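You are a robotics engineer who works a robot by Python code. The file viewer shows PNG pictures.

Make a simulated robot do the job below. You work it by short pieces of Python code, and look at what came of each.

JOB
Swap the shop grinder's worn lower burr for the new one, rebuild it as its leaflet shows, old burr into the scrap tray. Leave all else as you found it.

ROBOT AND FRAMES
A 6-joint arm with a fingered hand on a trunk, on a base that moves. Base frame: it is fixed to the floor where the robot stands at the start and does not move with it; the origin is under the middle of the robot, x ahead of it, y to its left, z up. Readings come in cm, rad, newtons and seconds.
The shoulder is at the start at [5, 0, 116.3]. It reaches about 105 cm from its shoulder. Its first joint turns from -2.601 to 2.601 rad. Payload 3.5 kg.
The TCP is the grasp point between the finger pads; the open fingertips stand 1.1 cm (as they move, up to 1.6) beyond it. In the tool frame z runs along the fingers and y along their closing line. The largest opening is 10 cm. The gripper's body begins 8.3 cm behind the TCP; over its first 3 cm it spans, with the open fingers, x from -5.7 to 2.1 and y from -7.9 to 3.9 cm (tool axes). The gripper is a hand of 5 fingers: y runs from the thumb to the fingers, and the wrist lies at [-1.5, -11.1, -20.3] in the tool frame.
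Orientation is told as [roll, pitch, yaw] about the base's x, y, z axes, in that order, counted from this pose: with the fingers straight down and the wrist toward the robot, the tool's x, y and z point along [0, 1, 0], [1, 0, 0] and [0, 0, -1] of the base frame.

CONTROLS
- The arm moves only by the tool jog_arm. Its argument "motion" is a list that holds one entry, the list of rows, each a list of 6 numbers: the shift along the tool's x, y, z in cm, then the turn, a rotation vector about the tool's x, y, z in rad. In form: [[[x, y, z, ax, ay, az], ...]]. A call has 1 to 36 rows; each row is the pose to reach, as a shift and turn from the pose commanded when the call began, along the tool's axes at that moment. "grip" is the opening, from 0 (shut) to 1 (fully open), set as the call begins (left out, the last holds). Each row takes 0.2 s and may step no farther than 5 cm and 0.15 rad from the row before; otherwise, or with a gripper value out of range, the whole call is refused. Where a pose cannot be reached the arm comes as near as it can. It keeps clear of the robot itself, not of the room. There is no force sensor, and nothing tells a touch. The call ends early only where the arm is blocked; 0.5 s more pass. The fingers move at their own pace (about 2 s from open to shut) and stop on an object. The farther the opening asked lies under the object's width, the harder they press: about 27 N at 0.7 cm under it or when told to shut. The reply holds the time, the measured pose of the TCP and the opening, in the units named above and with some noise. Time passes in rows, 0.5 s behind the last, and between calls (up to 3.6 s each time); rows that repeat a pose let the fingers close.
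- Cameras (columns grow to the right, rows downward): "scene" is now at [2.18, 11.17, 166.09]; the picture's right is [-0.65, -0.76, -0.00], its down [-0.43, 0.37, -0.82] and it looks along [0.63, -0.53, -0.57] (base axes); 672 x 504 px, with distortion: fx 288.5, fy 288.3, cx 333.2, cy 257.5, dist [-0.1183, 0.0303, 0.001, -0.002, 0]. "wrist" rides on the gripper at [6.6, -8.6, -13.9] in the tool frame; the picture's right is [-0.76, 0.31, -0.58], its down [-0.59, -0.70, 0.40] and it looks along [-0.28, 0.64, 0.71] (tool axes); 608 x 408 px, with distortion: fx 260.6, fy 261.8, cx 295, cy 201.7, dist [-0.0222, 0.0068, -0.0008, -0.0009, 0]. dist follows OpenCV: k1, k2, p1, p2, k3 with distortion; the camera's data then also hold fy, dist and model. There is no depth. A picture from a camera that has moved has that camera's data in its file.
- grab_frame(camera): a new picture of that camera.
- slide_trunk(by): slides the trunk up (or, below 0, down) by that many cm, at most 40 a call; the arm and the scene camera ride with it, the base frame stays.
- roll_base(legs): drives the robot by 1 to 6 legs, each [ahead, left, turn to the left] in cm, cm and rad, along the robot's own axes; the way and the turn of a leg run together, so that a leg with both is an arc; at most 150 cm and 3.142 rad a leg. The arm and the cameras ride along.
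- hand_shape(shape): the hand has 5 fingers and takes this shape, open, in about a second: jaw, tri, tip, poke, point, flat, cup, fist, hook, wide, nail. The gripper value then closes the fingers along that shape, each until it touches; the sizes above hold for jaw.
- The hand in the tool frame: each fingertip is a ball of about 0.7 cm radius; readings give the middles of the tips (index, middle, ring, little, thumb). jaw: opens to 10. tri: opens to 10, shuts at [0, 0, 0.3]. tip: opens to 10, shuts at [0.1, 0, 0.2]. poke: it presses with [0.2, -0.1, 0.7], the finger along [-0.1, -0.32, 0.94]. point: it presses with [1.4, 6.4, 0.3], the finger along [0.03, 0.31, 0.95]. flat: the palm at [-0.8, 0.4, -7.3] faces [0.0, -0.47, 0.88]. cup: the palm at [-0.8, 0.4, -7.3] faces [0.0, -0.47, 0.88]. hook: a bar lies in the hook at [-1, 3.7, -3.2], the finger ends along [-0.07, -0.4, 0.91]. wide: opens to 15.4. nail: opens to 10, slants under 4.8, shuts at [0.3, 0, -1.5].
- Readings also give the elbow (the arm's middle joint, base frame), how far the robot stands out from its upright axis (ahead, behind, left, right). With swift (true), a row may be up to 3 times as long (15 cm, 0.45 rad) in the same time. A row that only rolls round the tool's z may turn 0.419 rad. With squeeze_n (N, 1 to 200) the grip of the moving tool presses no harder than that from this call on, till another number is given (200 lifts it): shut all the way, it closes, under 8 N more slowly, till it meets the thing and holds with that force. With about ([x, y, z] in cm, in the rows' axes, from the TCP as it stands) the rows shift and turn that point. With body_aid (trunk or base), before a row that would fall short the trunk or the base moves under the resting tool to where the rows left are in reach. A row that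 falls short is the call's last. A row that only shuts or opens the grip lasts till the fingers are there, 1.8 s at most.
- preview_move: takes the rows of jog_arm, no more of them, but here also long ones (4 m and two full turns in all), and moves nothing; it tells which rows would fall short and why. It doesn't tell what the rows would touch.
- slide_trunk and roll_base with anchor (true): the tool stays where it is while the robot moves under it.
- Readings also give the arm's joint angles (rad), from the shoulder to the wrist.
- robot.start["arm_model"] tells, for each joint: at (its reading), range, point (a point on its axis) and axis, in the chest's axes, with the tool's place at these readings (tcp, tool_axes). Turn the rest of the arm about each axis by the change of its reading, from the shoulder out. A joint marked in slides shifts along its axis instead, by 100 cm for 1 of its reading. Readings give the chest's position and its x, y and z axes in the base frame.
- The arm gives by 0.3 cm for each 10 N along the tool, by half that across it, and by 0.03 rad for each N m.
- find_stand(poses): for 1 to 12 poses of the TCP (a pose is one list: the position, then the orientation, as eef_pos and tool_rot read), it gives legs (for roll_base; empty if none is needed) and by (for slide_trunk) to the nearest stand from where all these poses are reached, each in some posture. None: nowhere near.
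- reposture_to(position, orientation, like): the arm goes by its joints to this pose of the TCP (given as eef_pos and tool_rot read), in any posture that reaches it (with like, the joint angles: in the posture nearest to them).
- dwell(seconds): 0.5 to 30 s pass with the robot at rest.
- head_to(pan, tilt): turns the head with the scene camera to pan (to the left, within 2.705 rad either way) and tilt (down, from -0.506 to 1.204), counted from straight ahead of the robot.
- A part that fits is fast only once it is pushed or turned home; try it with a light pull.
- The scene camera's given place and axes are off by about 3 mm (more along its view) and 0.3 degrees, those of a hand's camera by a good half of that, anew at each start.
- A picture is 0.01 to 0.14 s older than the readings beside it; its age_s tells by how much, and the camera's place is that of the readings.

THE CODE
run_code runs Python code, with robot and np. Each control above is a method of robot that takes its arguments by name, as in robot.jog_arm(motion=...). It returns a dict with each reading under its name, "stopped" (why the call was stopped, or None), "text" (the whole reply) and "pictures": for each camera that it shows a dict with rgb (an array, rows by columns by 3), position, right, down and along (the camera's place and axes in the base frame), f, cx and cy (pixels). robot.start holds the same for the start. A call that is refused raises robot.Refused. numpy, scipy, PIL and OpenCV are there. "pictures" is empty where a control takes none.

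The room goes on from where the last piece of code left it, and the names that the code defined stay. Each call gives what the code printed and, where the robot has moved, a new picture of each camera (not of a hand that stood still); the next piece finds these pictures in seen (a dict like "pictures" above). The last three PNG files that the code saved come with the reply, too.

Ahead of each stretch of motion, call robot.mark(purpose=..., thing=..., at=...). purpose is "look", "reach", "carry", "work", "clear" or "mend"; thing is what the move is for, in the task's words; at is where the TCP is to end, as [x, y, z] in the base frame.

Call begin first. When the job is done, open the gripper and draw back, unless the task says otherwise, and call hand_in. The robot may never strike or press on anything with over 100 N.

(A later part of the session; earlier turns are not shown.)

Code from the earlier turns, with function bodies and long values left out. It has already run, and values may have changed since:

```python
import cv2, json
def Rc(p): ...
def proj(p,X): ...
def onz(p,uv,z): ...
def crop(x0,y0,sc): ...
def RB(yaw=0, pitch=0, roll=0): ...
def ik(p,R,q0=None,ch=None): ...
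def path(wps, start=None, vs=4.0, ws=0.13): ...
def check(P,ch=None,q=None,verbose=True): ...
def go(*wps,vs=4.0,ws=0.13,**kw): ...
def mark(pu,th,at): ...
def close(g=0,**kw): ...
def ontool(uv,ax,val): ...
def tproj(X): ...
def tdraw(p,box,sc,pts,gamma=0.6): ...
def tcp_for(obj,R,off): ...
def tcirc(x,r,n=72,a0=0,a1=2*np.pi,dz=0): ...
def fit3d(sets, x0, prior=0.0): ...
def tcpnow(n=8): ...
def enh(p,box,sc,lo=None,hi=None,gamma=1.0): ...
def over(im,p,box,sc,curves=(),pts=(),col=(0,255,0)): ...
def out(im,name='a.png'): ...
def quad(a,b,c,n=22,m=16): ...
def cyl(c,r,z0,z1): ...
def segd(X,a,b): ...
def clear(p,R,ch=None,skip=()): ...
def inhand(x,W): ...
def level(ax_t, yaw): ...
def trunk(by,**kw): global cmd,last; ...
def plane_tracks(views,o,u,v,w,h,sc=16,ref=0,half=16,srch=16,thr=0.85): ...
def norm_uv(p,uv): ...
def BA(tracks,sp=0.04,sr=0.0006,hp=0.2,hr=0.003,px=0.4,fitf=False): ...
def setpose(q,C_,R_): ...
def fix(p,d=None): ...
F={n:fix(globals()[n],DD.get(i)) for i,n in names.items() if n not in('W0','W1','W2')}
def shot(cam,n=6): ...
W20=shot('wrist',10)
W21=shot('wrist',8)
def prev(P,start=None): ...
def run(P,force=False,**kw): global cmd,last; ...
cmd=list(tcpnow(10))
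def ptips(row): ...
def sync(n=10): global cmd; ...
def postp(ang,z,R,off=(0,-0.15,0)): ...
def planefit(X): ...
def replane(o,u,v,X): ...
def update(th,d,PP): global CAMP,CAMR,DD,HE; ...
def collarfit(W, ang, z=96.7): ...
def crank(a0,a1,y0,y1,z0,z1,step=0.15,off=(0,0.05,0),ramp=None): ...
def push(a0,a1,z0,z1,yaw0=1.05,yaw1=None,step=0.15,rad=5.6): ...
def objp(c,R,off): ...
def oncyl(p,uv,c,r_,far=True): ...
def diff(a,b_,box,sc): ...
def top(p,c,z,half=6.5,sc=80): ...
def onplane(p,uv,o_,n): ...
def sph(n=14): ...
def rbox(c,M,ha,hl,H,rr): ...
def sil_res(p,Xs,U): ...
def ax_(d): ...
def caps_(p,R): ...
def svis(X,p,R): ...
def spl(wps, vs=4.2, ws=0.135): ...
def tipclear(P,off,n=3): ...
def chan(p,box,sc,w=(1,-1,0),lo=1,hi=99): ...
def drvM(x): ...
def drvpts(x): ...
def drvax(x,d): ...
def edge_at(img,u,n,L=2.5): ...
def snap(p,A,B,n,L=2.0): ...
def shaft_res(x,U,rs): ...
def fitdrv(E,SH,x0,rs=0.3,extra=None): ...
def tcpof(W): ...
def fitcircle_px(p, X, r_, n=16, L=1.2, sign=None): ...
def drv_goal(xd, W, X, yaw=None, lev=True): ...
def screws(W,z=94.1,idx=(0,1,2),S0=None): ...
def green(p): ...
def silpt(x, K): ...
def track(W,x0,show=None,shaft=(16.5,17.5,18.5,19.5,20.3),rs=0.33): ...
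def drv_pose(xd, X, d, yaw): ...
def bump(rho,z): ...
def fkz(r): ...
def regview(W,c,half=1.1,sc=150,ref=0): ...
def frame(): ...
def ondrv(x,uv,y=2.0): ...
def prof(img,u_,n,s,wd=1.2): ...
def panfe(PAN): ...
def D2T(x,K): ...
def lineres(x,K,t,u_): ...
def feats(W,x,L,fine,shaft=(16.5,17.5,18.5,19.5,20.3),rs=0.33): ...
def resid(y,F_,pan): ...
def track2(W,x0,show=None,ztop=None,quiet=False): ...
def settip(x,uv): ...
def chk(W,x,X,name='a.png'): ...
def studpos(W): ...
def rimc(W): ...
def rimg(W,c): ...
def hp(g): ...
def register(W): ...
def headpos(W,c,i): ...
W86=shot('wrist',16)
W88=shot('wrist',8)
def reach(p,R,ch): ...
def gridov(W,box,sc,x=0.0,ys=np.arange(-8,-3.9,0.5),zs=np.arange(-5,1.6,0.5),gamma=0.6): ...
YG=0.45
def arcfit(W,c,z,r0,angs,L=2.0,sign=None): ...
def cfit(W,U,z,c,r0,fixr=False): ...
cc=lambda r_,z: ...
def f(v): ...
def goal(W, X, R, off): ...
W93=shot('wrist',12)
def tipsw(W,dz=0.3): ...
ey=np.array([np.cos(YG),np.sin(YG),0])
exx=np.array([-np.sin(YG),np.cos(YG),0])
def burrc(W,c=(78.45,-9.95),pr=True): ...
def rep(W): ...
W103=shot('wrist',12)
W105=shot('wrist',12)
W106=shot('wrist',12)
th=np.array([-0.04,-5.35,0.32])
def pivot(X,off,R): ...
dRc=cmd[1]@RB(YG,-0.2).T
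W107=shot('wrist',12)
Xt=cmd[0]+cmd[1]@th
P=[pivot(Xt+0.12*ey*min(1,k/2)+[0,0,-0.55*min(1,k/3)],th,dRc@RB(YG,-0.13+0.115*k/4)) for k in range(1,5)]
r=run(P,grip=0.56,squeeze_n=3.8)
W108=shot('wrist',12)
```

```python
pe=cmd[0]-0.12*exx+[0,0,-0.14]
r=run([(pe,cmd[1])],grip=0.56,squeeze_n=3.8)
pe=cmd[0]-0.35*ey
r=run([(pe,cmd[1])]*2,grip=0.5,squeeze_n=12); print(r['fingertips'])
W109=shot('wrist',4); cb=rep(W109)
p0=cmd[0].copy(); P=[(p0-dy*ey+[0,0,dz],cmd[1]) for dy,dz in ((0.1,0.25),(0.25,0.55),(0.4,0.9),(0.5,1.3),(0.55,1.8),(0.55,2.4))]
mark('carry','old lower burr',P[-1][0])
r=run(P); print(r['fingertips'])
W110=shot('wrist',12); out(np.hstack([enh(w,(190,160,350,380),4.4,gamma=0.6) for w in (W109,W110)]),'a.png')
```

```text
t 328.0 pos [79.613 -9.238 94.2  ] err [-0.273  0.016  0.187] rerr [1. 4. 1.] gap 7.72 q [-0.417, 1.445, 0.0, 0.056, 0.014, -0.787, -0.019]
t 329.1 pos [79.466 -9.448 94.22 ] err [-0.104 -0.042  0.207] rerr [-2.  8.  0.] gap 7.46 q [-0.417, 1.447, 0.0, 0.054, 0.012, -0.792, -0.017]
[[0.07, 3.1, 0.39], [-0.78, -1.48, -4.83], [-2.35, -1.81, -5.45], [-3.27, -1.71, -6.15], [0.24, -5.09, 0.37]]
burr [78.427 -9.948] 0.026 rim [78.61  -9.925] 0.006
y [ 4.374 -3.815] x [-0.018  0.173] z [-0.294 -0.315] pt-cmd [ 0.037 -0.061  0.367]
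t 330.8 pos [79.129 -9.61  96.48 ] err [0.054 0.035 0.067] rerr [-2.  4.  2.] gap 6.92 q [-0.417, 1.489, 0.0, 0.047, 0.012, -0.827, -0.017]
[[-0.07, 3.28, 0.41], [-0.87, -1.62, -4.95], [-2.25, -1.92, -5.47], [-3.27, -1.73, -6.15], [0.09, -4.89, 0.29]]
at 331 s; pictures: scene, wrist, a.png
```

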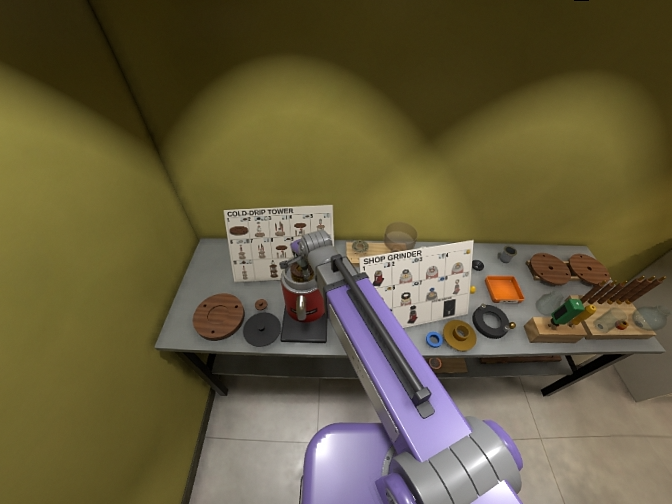

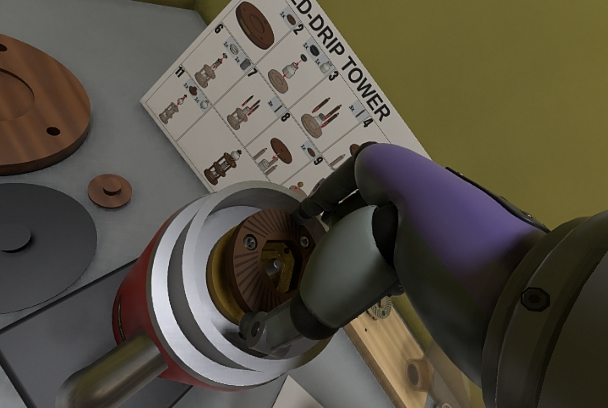

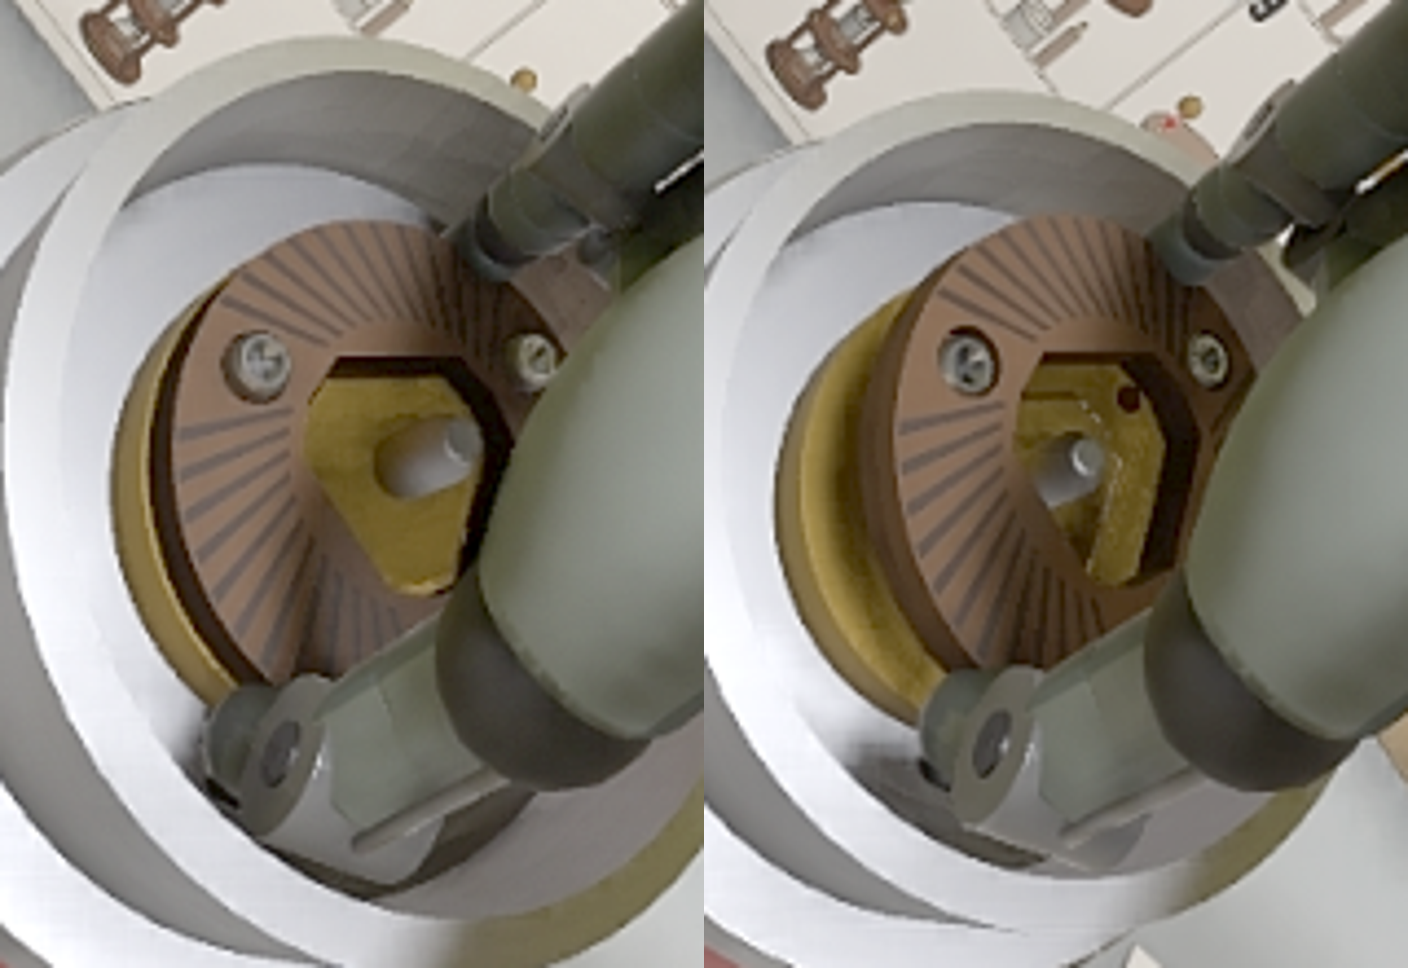

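```python
out(enh(W110,(215,195,335,335),8,gamma=0.6),'a.png')
S110=shot('scene',12); u_=proj(S110,cmd[0]).astype(int); out(enh(S110,(u_[0]-30,u_[1]-30,u_[0]+30,u_[1]+25),16,gamma=0.7),'b.png')
```

```text
at 331 s; pictures: a.png, b.png
```

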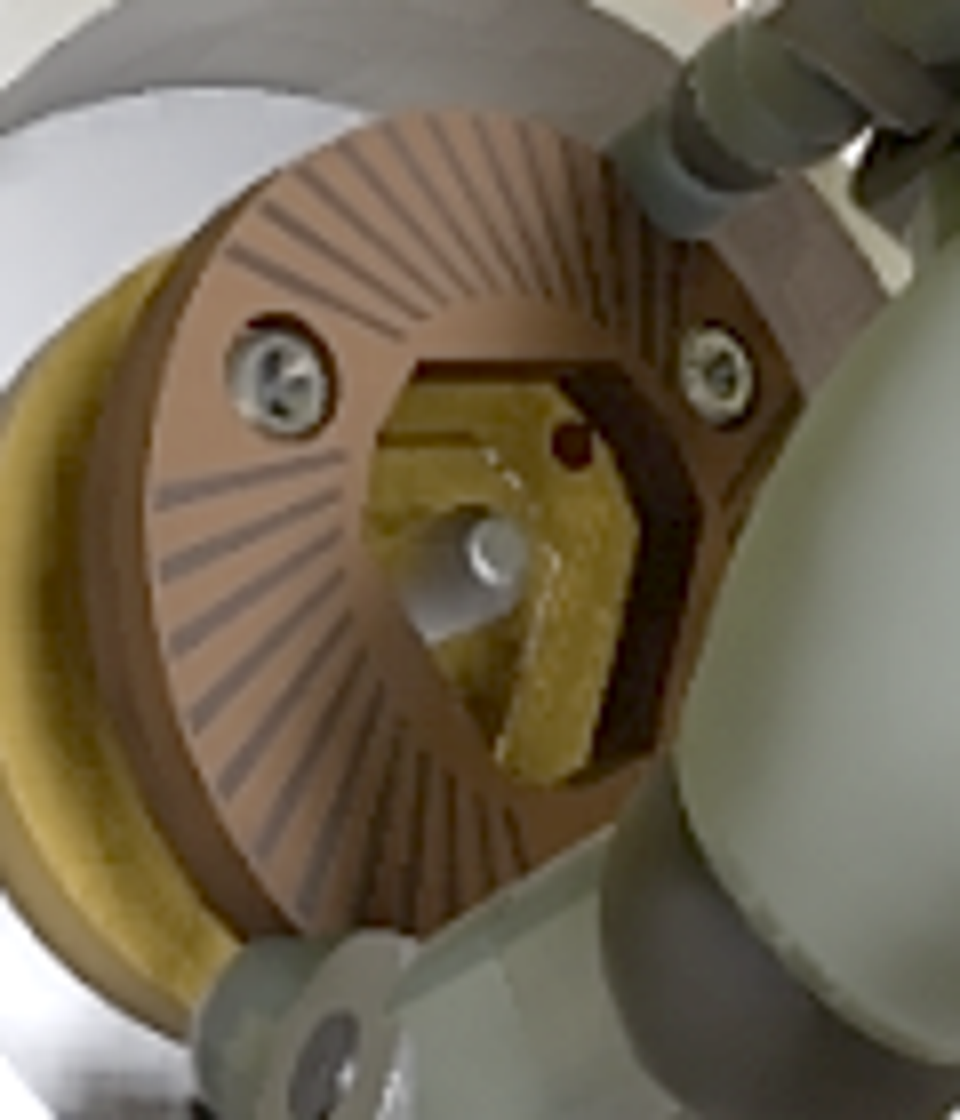

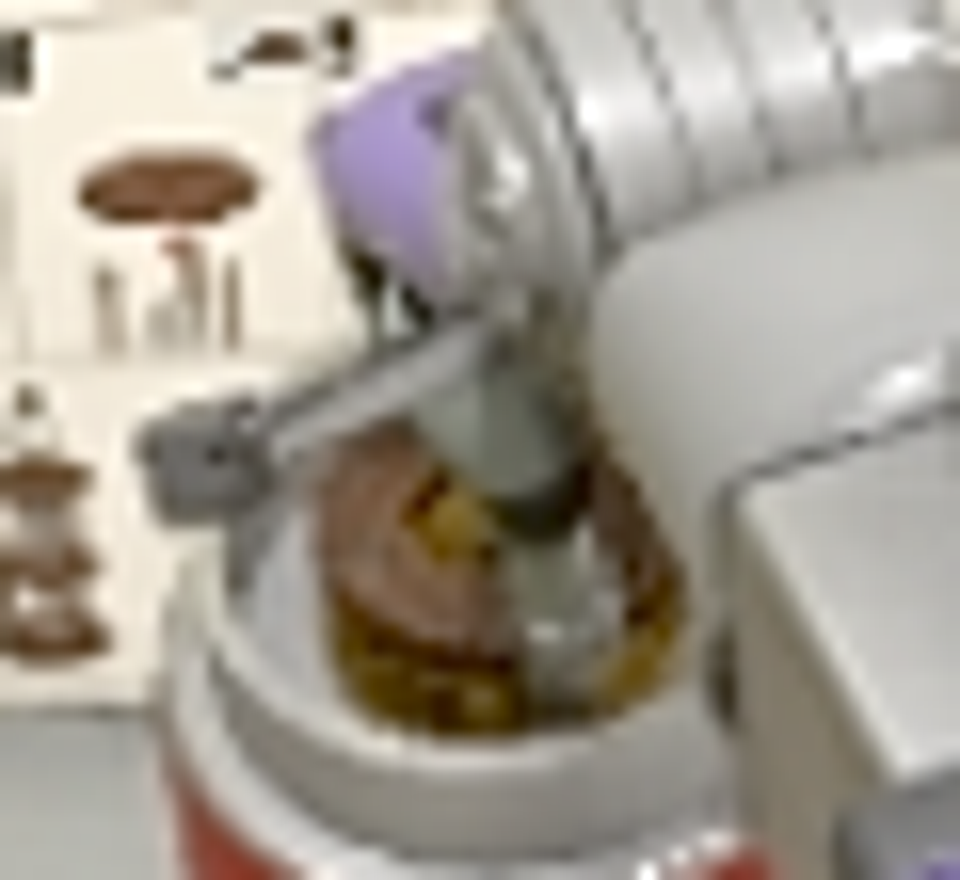

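```python
c8=crop(215,195,8); cen=np.array(c8(500,550))
def snapr(W,pts,cen,L=1.0): return [edge_at(W['rgb'],u,(np.array(u)-cen)/np.linalg.norm(np.array(u)-cen),L)[0] for u in pts]
Ut=snapr(W110,[c8(*u) for u in [(450,107),(380,117),(310,152),(220,245),(170,350),(147,480),(148,600),(175,720),(230,850),(280,915),(540,120),(590,148),(725,255),(770,330),(795,390)]],cen)
Ub=snapr(W110,[c8(*u) for u in [(150,290),(100,400),(85,520),(100,660),(145,800),(215,915)]],cen)
for th_ in (0.5,0.6,0.7):
    x,e=fit3d([(W110,Ut,3.745,0),(W110,Ub,3.745,-th_)],[78.5,-10,96.5,0.2,0.1]); print(th_,x,e,inhand(x,W110))
```

```text
0.5 [ 77.815 -10.145  97.29    0.08    0.15 ] 1.09 (array([ 0.163, -1.524, -0.704]), array([-0.135,  0.112, -0.985]))
0.6 [ 78.026 -10.125  96.988   0.085   0.131] 0.77 (array([ 0.089, -1.328, -0.4  ]), array([-0.131,  0.092, -0.987]))
0.7 [ 78.232 -10.11   96.69    0.092   0.11 ] 0.51 (array([ 0.014, -1.139, -0.1  ]), array([-0.129,  0.071, -0.989]))
at 331 s; pictures: none, as the robot has not moved
```

```python
x,e=fit3d([(W110,Ut,3.745,0),(W110,Ub,3.745,-0.82)],[78.5,-10,96.5,0.1,0.1]); print(x,e,inhand(x,W110))
ims=[]
for W,z in ((W86,74.8),(W88,74.8)):
    im=np.ascontiguousarray(np.clip(255*(top(W,[87.4,-91],z,half=9,sc=35)/220.)**0.8,0,255).astype(np.uint8))
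    for k in range(-8,9,2):
        cv2.line(im,(int((9+k)*35),0),(int((9+k)*35),8),(0,0,255),1); cv2.line(im,(0,int((9+k)*35)),(8,int((9+k)*35)),(0,0,255),1)
    cv2.drawMarker(im,(315,315),(0,0,255)); ims.append(im)
out(np.hstack(ims),'a.png')
```

```text
[ 78.474 -10.095  96.336   0.104   0.084] 0.31 (array([-0.079, -0.918,  0.256]), array([-0.128,  0.042, -0.991]))
at 331 s; pictures: a.png
```

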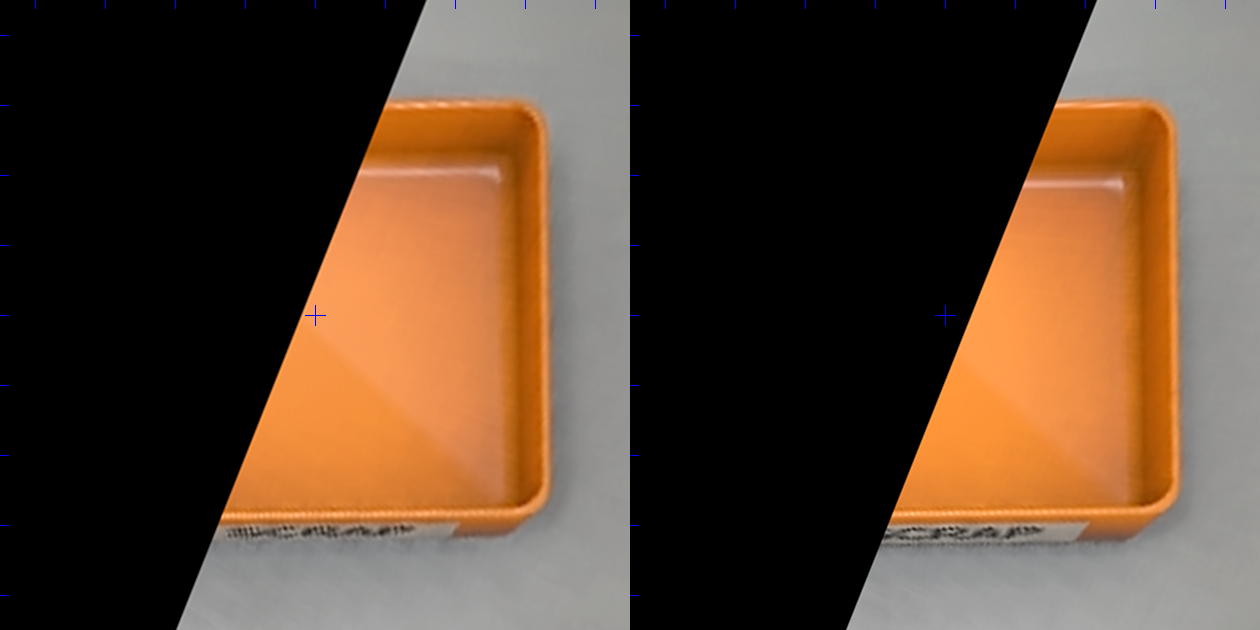

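```python
bo,bax=inhand(x,W110); print(bo,bax)
def lev(yaw): return level(bax,yaw)
TR=np.array([87.5,-91.6,72.3]); YT=-0.785
def bp(X,yaw): R=lev(yaw); return (np.array(X,float)-R@bo,R)
P=spl([(cmd[0]+[0,0,3],cmd[1]),bp([79.5,-16,103],0.35),bp([81,-30,104.5],0.1),bp([82,-55,103],-0.3),bp([85,-80,96],-0.65),bp(TR+[0,0,12],YT),bp(TR+[0,0,4.6],YT)],vs=3.6)
print(len(P)); check(P); print(min(clear(*p)[0] for p in P[3:]), min(tipclear(P[3:],[0,0,1])), clear(*bp(TR+[0,0,0.9],YT)),ik(*bp(TR+[0,0,0.9],YT)))
mark('carry','old lower burr to the scrap tray',P[-1][0])
r=run(P[:2]); W111=shot('wrist',6)
out(np.hstack([enh(w,(215,195,335,335),5.5,gamma=0.6) for w in (W110,W111)]),'a.png'); print(r['fingertips'])
```

```text
[-0.079 -0.918  0.256] [-0.128  0.042 -0.991]
29
28 / 29 [ 88.222 -92.161  77.182] q [ 0.672  1.256  0.     0.296 -0.325 -0.605  0.296]  []
(7.2, 'shop', 'cam') (5.2, 'shop') [(7.3, 'shop', 'cam'), (9.0, 'shop', 'wrist')] (array([ 0.672,  1.212,  0.   ,  0.308, -0.348, -0.563,  0.323]), [])
t 331.7 pos [ 79.753 -12.21  102.2  ] err [0.07  0.115 0.092] rerr [-1.  1.  6.] gap 6.91 q [-0.407, 1.597, 0.0, 0.037, -0.094, -0.922, 0.037]
[[-0.07, 3.28, 0.41], [-0.87, -1.62, -4.95], [-2.25, -1.92, -5.47], [-3.27, -1.73, -6.15], [0.09, -4.89, 0.29]]
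at 332 s; pictures: scene, wrist, a.png
```

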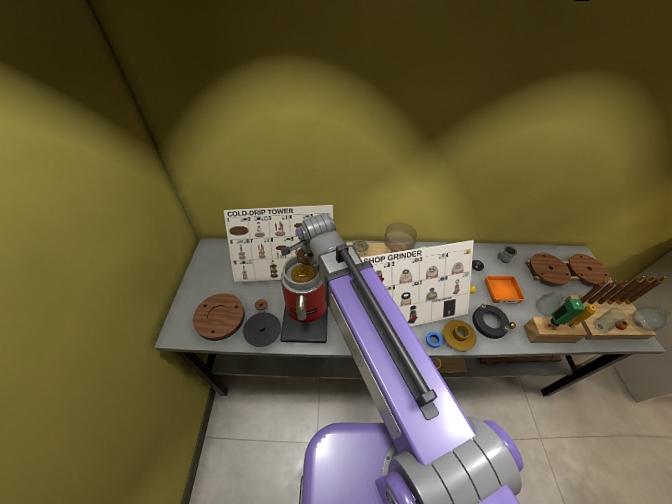

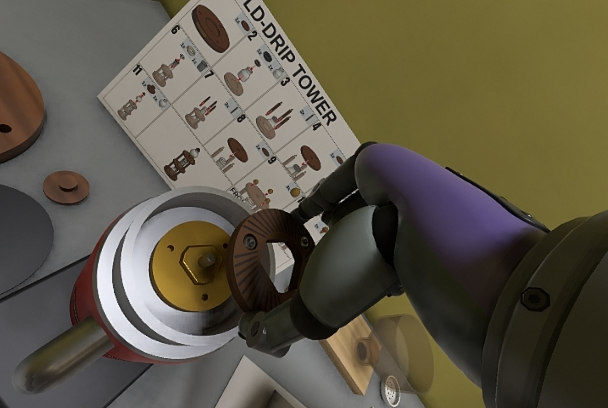

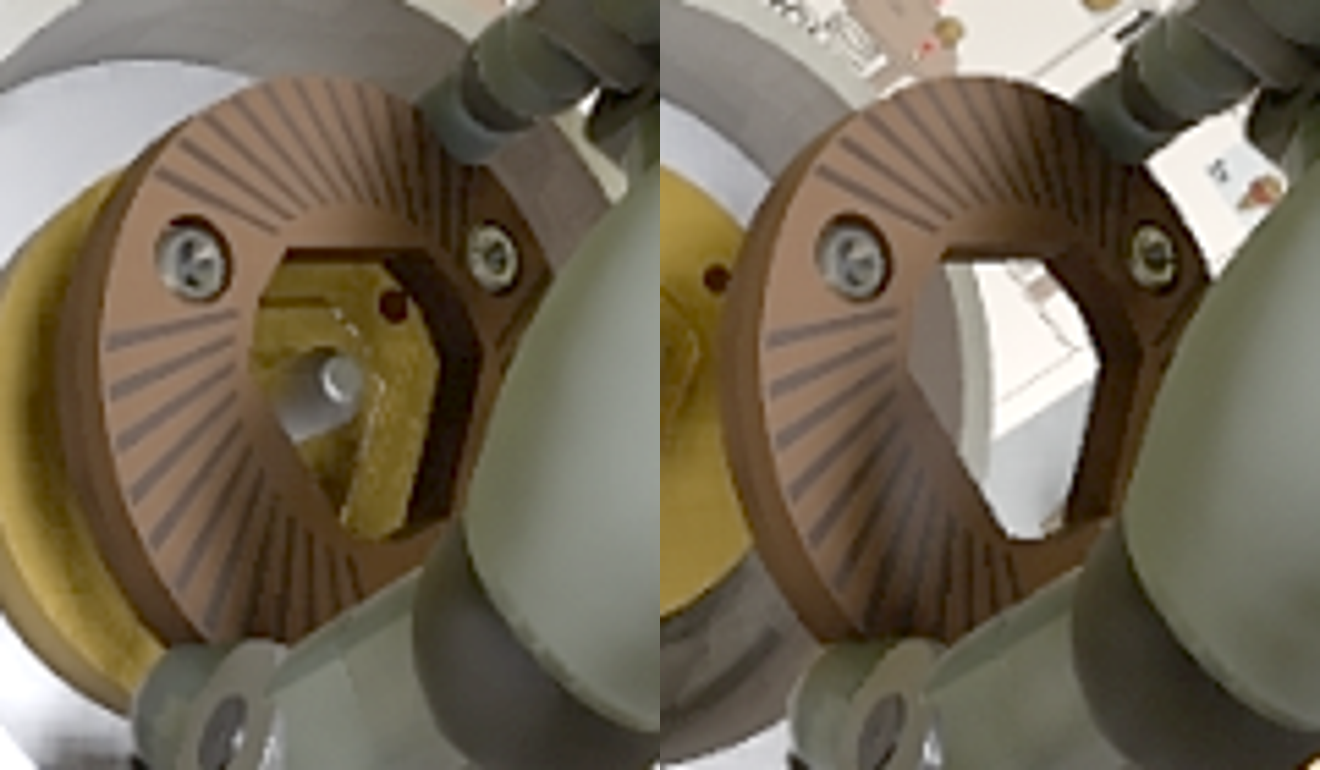

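```python
W111=shot('wrist',20); out(enh(W111,(140,205,250,325),9,gamma=0.7),'b.png')
r=run(P[2:]); print(r['fingertips'])
W112=shot('wrist',12); out(enh(W112,(130,130,400,400),4,gamma=0.7),'a.png')
```

```text
t 338.4 pos [ 88.487 -92.496  77.14 ] err [ 0.265 -0.335 -0.042] rerr [-3.  4.  1.] gap 6.9 q [0.672, 1.258, 0.0, 0.298, -0.332, -0.606, 0.297]
[[-0.07, 3.28, 0.41], [-0.87, -1.62, -4.95], [-2.25, -1.92, -5.47], [-3.27, -1.73, -6.15], [0.09, -4.89, 0.29]]
at 338 s; pictures: scene, wrist, b.png, a.png
```

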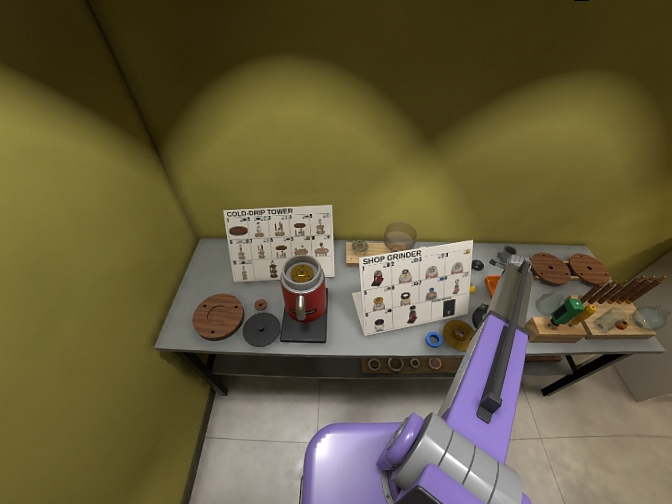

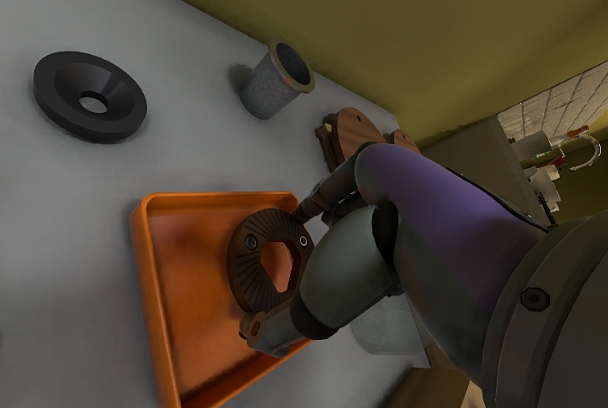

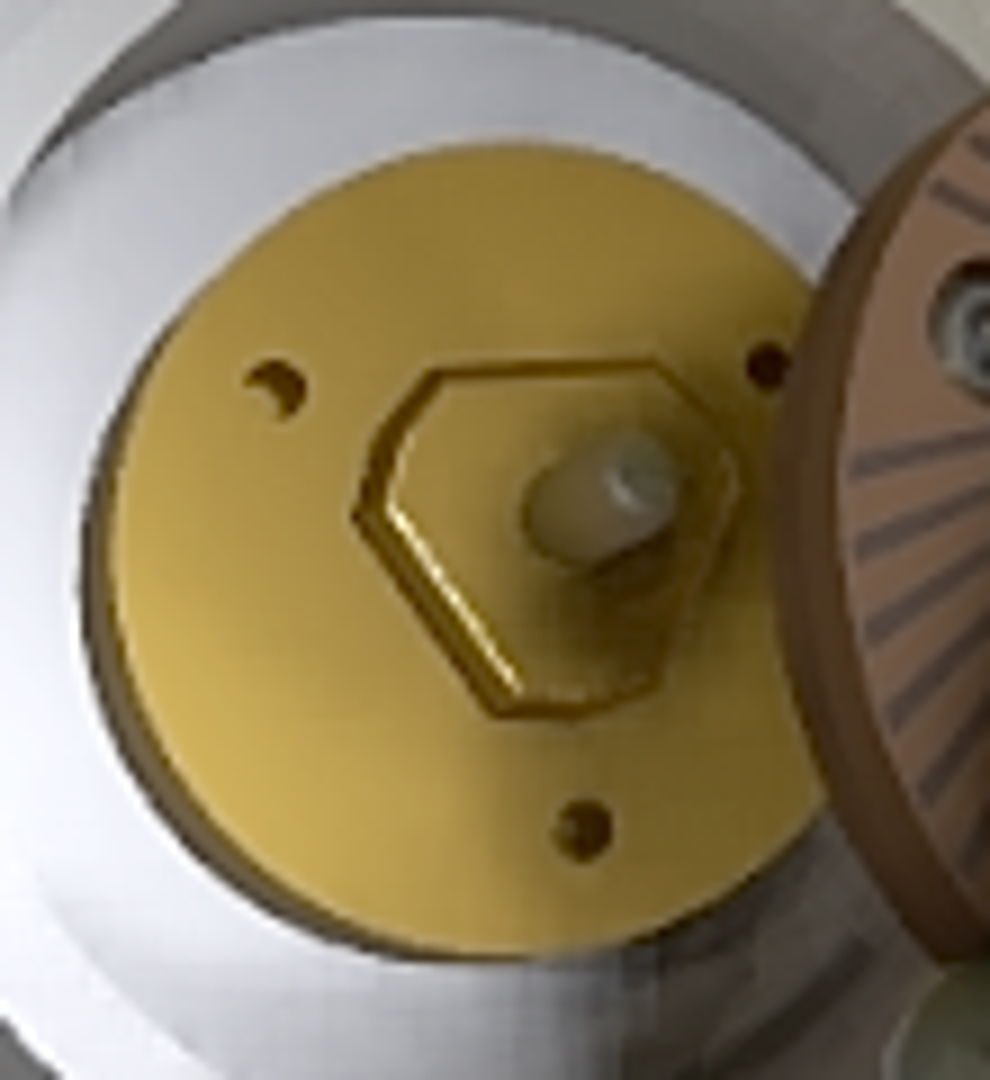

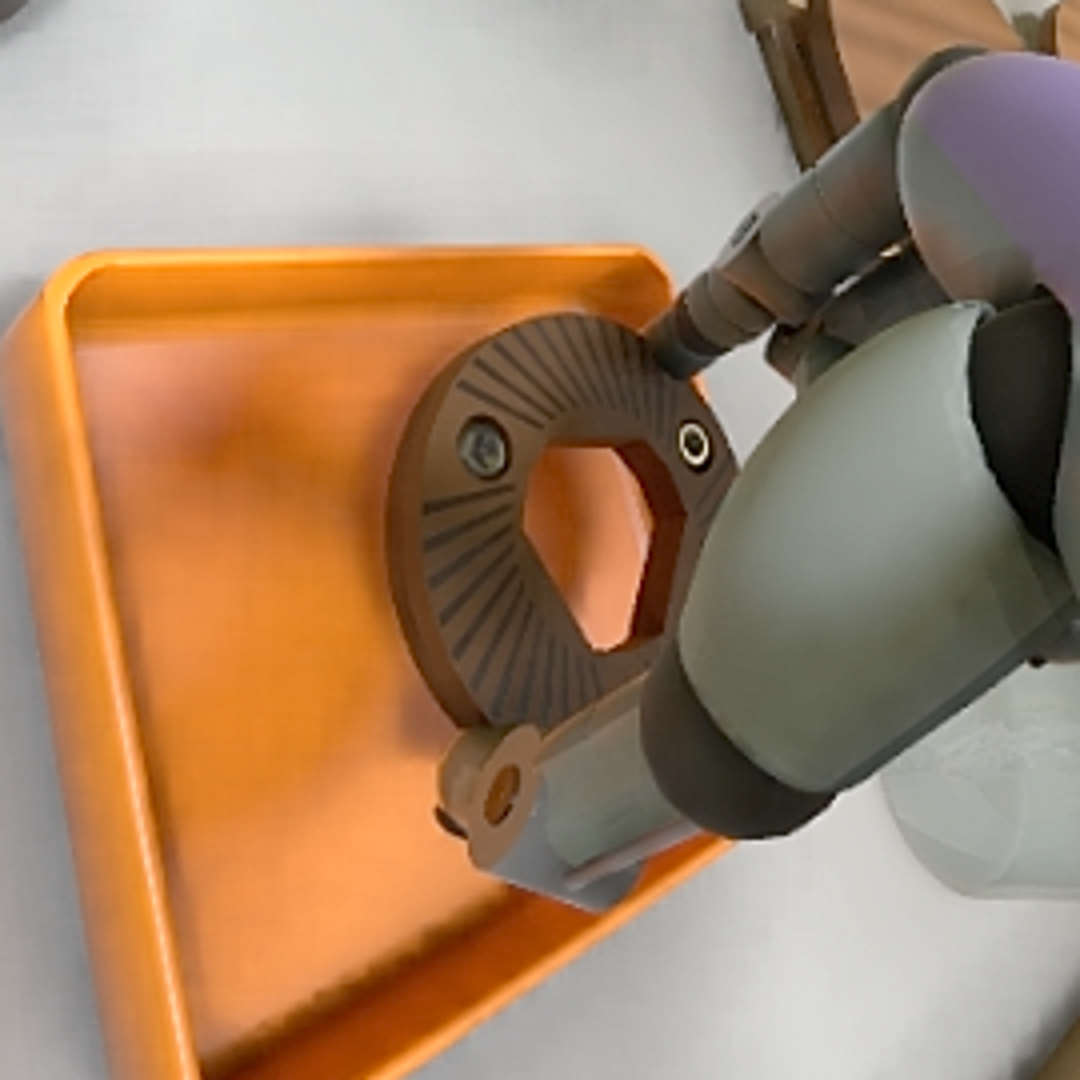

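```python
c4=crop(130,130,4)
for u in [(200,248),(550,245),(60,380),(180,1040),(400,1075),(690,862)]: print(onz(W112,c4(*u),74.8))
pt,Rt=tcpof(W112); print(pt+Rt@bo,pt-cmd[0])
```

```text
[ 93.641 -87.184  74.8  ]
[ 93.691 -94.388  74.8  ]
[ 91.733 -84.937  74.8  ]
[ 83.451 -85.069  74.8  ]
[ 81.672 -87.685  74.8  ]
[ 81.911 -93.765  74.8  ]
[ 87.767 -91.972  77.058] [ 0.269 -0.371  0.155]
at 338 s; pictures: none, as the robot has not moved
```

```python
p0=cmd[0]+[-0.05,0.6,0]; pe=p0+[0,0,-3.8]
mark('carry','old lower burr into the scrap tray',pe)
r=go((p0+[0,0,-2.4],None,1.2),(pe,None,0.28)); print(r['fingertips'])
W113=shot('wrist',12); out(np.hstack([enh(w,(205,185,335,345),5.4,gamma=0.6) for w in (W112,W113)]),'a.png'); print(tcpof(W113)[0]-cmd[0])
```

```text
t 340.2 pos [ 88.325 -91.564  73.82 ] err [ 0.153 -0.003  0.438] rerr [1. 6. 2.] gap 6.9 q [0.661, 1.215, 0.0, 0.304, -0.358, -0.574, 0.333]
[[-0.07, 3.28, 0.41], [-0.87, -1.62, -4.95], [-2.25, -1.92, -5.47], [-3.27, -1.73, -6.15], [0.06, -4.96, 0.3]]
[0.155 0.032 0.537]
at 340 s; pictures: scene, wrist, a.png
```

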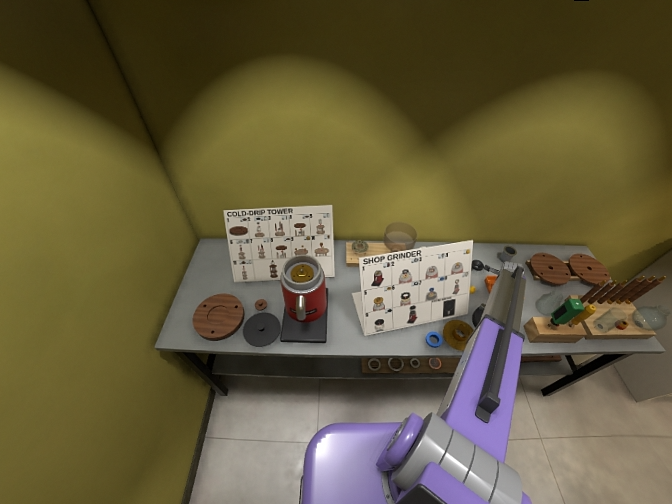

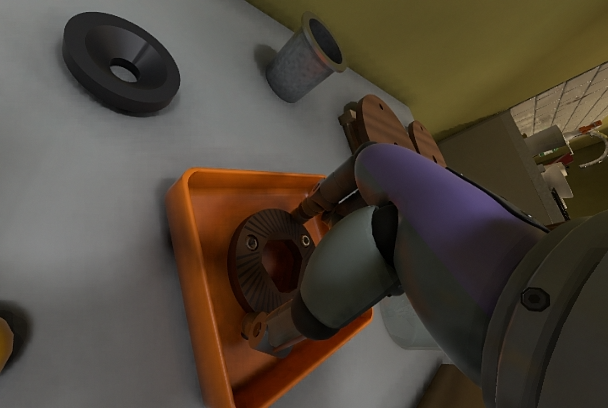

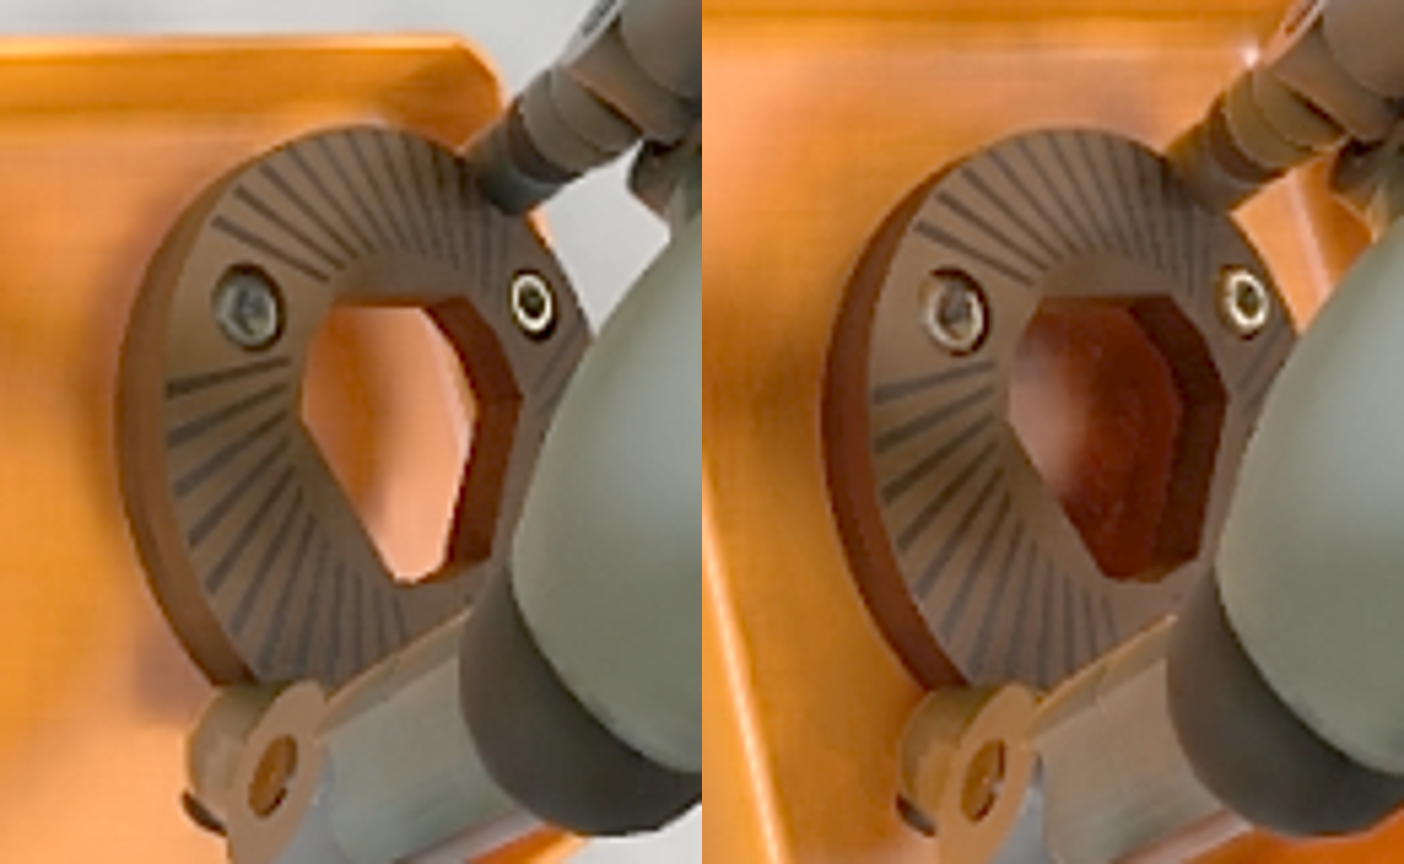

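```python
p0=cmd[0]+[0,0,0.35]
mark('clear','old lower burr',p0+[0,0,6])
r=run([(p0,cmd[1])]*3+path([(p0+[0,0,1.5],None,0.75),(p0+[0,0,5.5],RB(YT),2.0)],start=(p0,cmd[1])),grip=0.9); print(r['fingertips'])
W114=shot('wrist',20); out(enh(W114,(185,190,325,340),7,gamma=0.7),'a.png')
```

```text
t 342.2 pos [ 88.496 -91.649  79.39 ] err [ 0.324 -0.088  0.158] rerr [1. 0. 2.] gap 8.94 q [0.698, 1.292, 0.0, 0.291, -0.103, -0.653, 0.166]
[[0.01, 5.08, 0.12], [-0.91, -1.11, -3.27], [-2.32, -1.72, -4.11], [-3.22, -1.67, -4.9], [-0.05, -5.31, 0.31]]
at 342 s; pictures: scene, wrist, a.png
```

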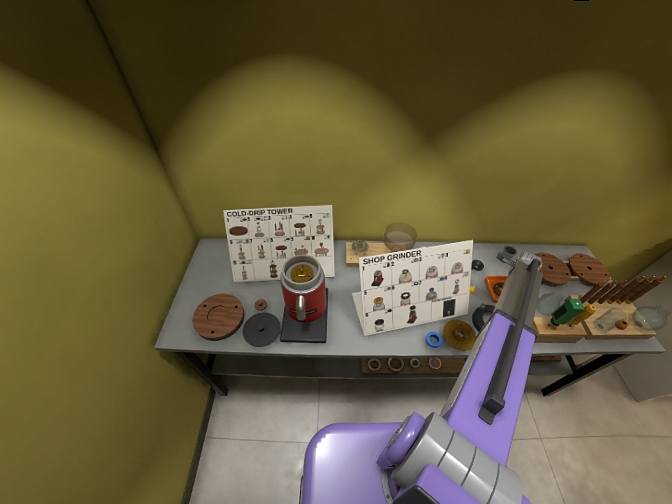

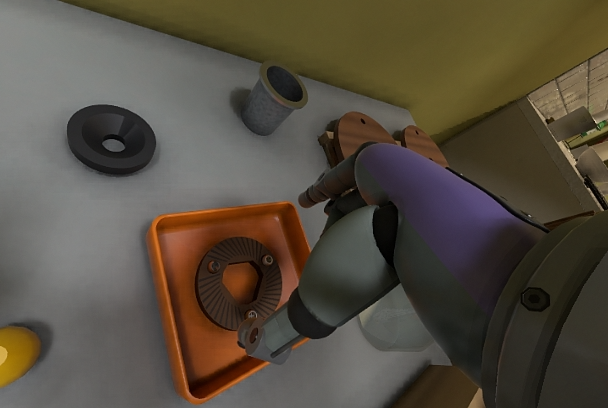

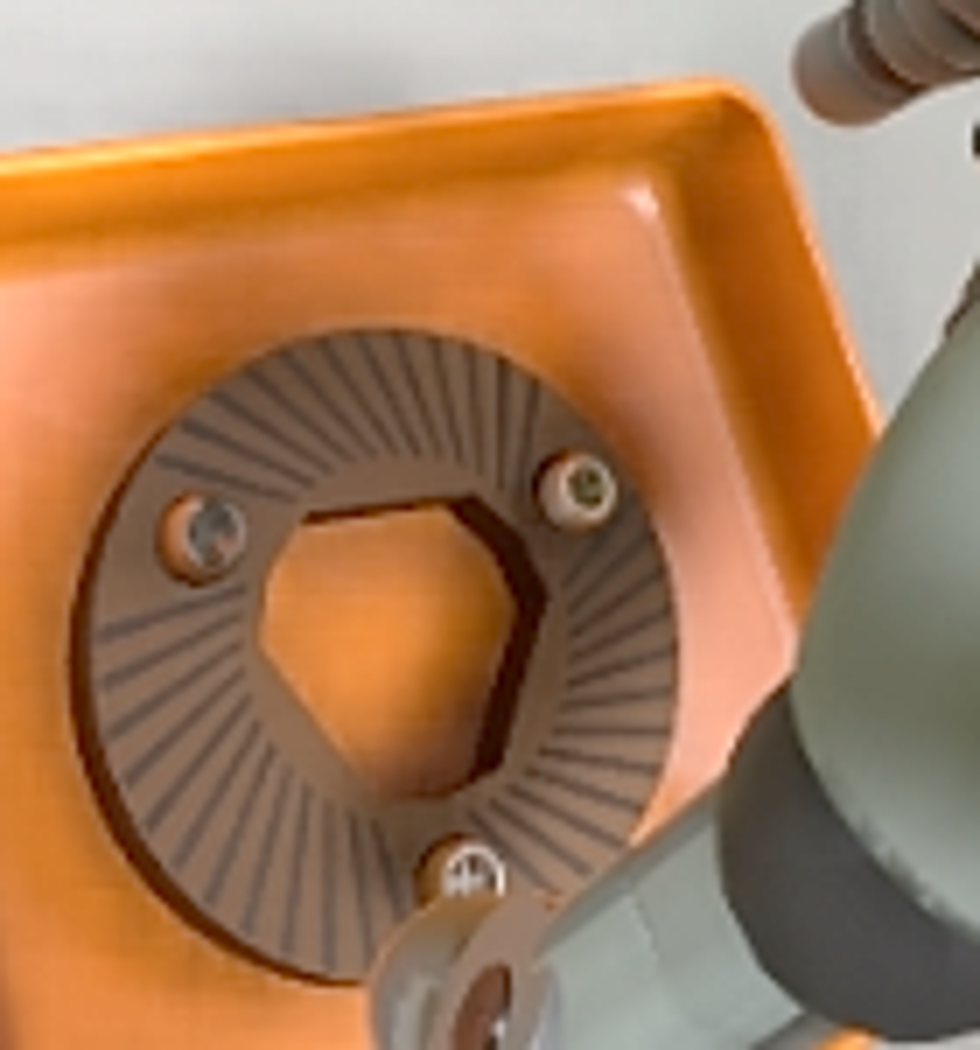

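```python
NB0=np.array([107.9,-31.3,76.3]); ims=[]; names=[]
for k in list(range(10,66))+[85,92,93,96,102,103,105,111]:
    W=F.get('W%d'%k,globals().get('W%d'%k)) if 'F' in globals() else globals().get('W%d'%k)
    try:
        Y=(NB0-W['position'])@Rc(W)
        if Y[2]<3: continue
        u_=proj(W,NB0)
        if 20<u_[0]<590 and 20<u_[1]<390 and np.linalg.norm(Y)<48:
            im=np.ascontiguousarray(np.clip(255*(top(W,NB0,76.3,half=7,sc=16)/200.)**0.8,0,255).astype(np.uint8)); cv2.putText(im,'%d %.0f'%(k,np.linalg.norm(Y)),(3,14),0,0.5,(255,0,0),1); ims.append(im); names.append(k)
    except Exception as e: pass
print(names)
while len(ims)%6: ims.append(ims[0]*0)
out(np.vstack([np.hstack(ims[i:i+6]) for i in range(0,min(len(ims),36),6)]),'a.png')
```

```text
[18, 19, 20, 21]
at 342 s; pictures: a.png
```

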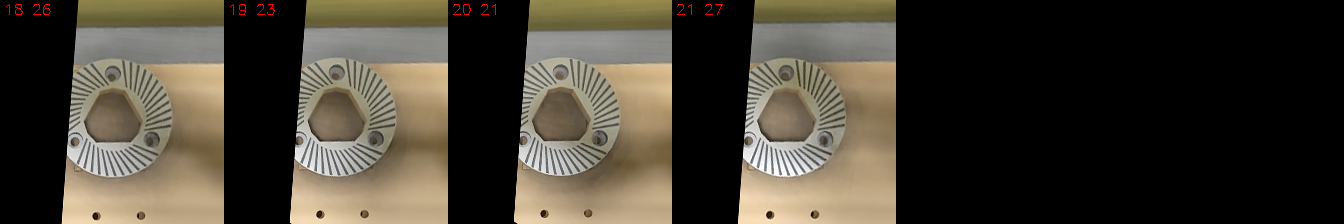

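```python
def tv(W,c,z,half,sc): return np.ascontiguousarray(np.clip(255*(top(W,c,z,half=half,sc=sc)/190.)**0.8,0,255).astype(np.uint8))
ims=[tv(W,NB0,76.3,6.5,50) for W in (F.get('W20',W20),F.get('W21',W21),W103,W93)]
for im in ims: cv2.circle(im,(325,325),int(3.745*50),(255,0,255),1)
out(np.vstack([np.hstack(ims[:2]),np.hstack(ims[2:])]),'a.png')
u_=proj(W103,NB0).astype(int); out(enh(W103,(u_[0]-45,u_[1]-35,u_[0]+35,u_[1]+45),12,gamma=0.8),'b.png'); print(u_)
```

```text
[368 320]
at 342 s; pictures: a.png, b.png
```

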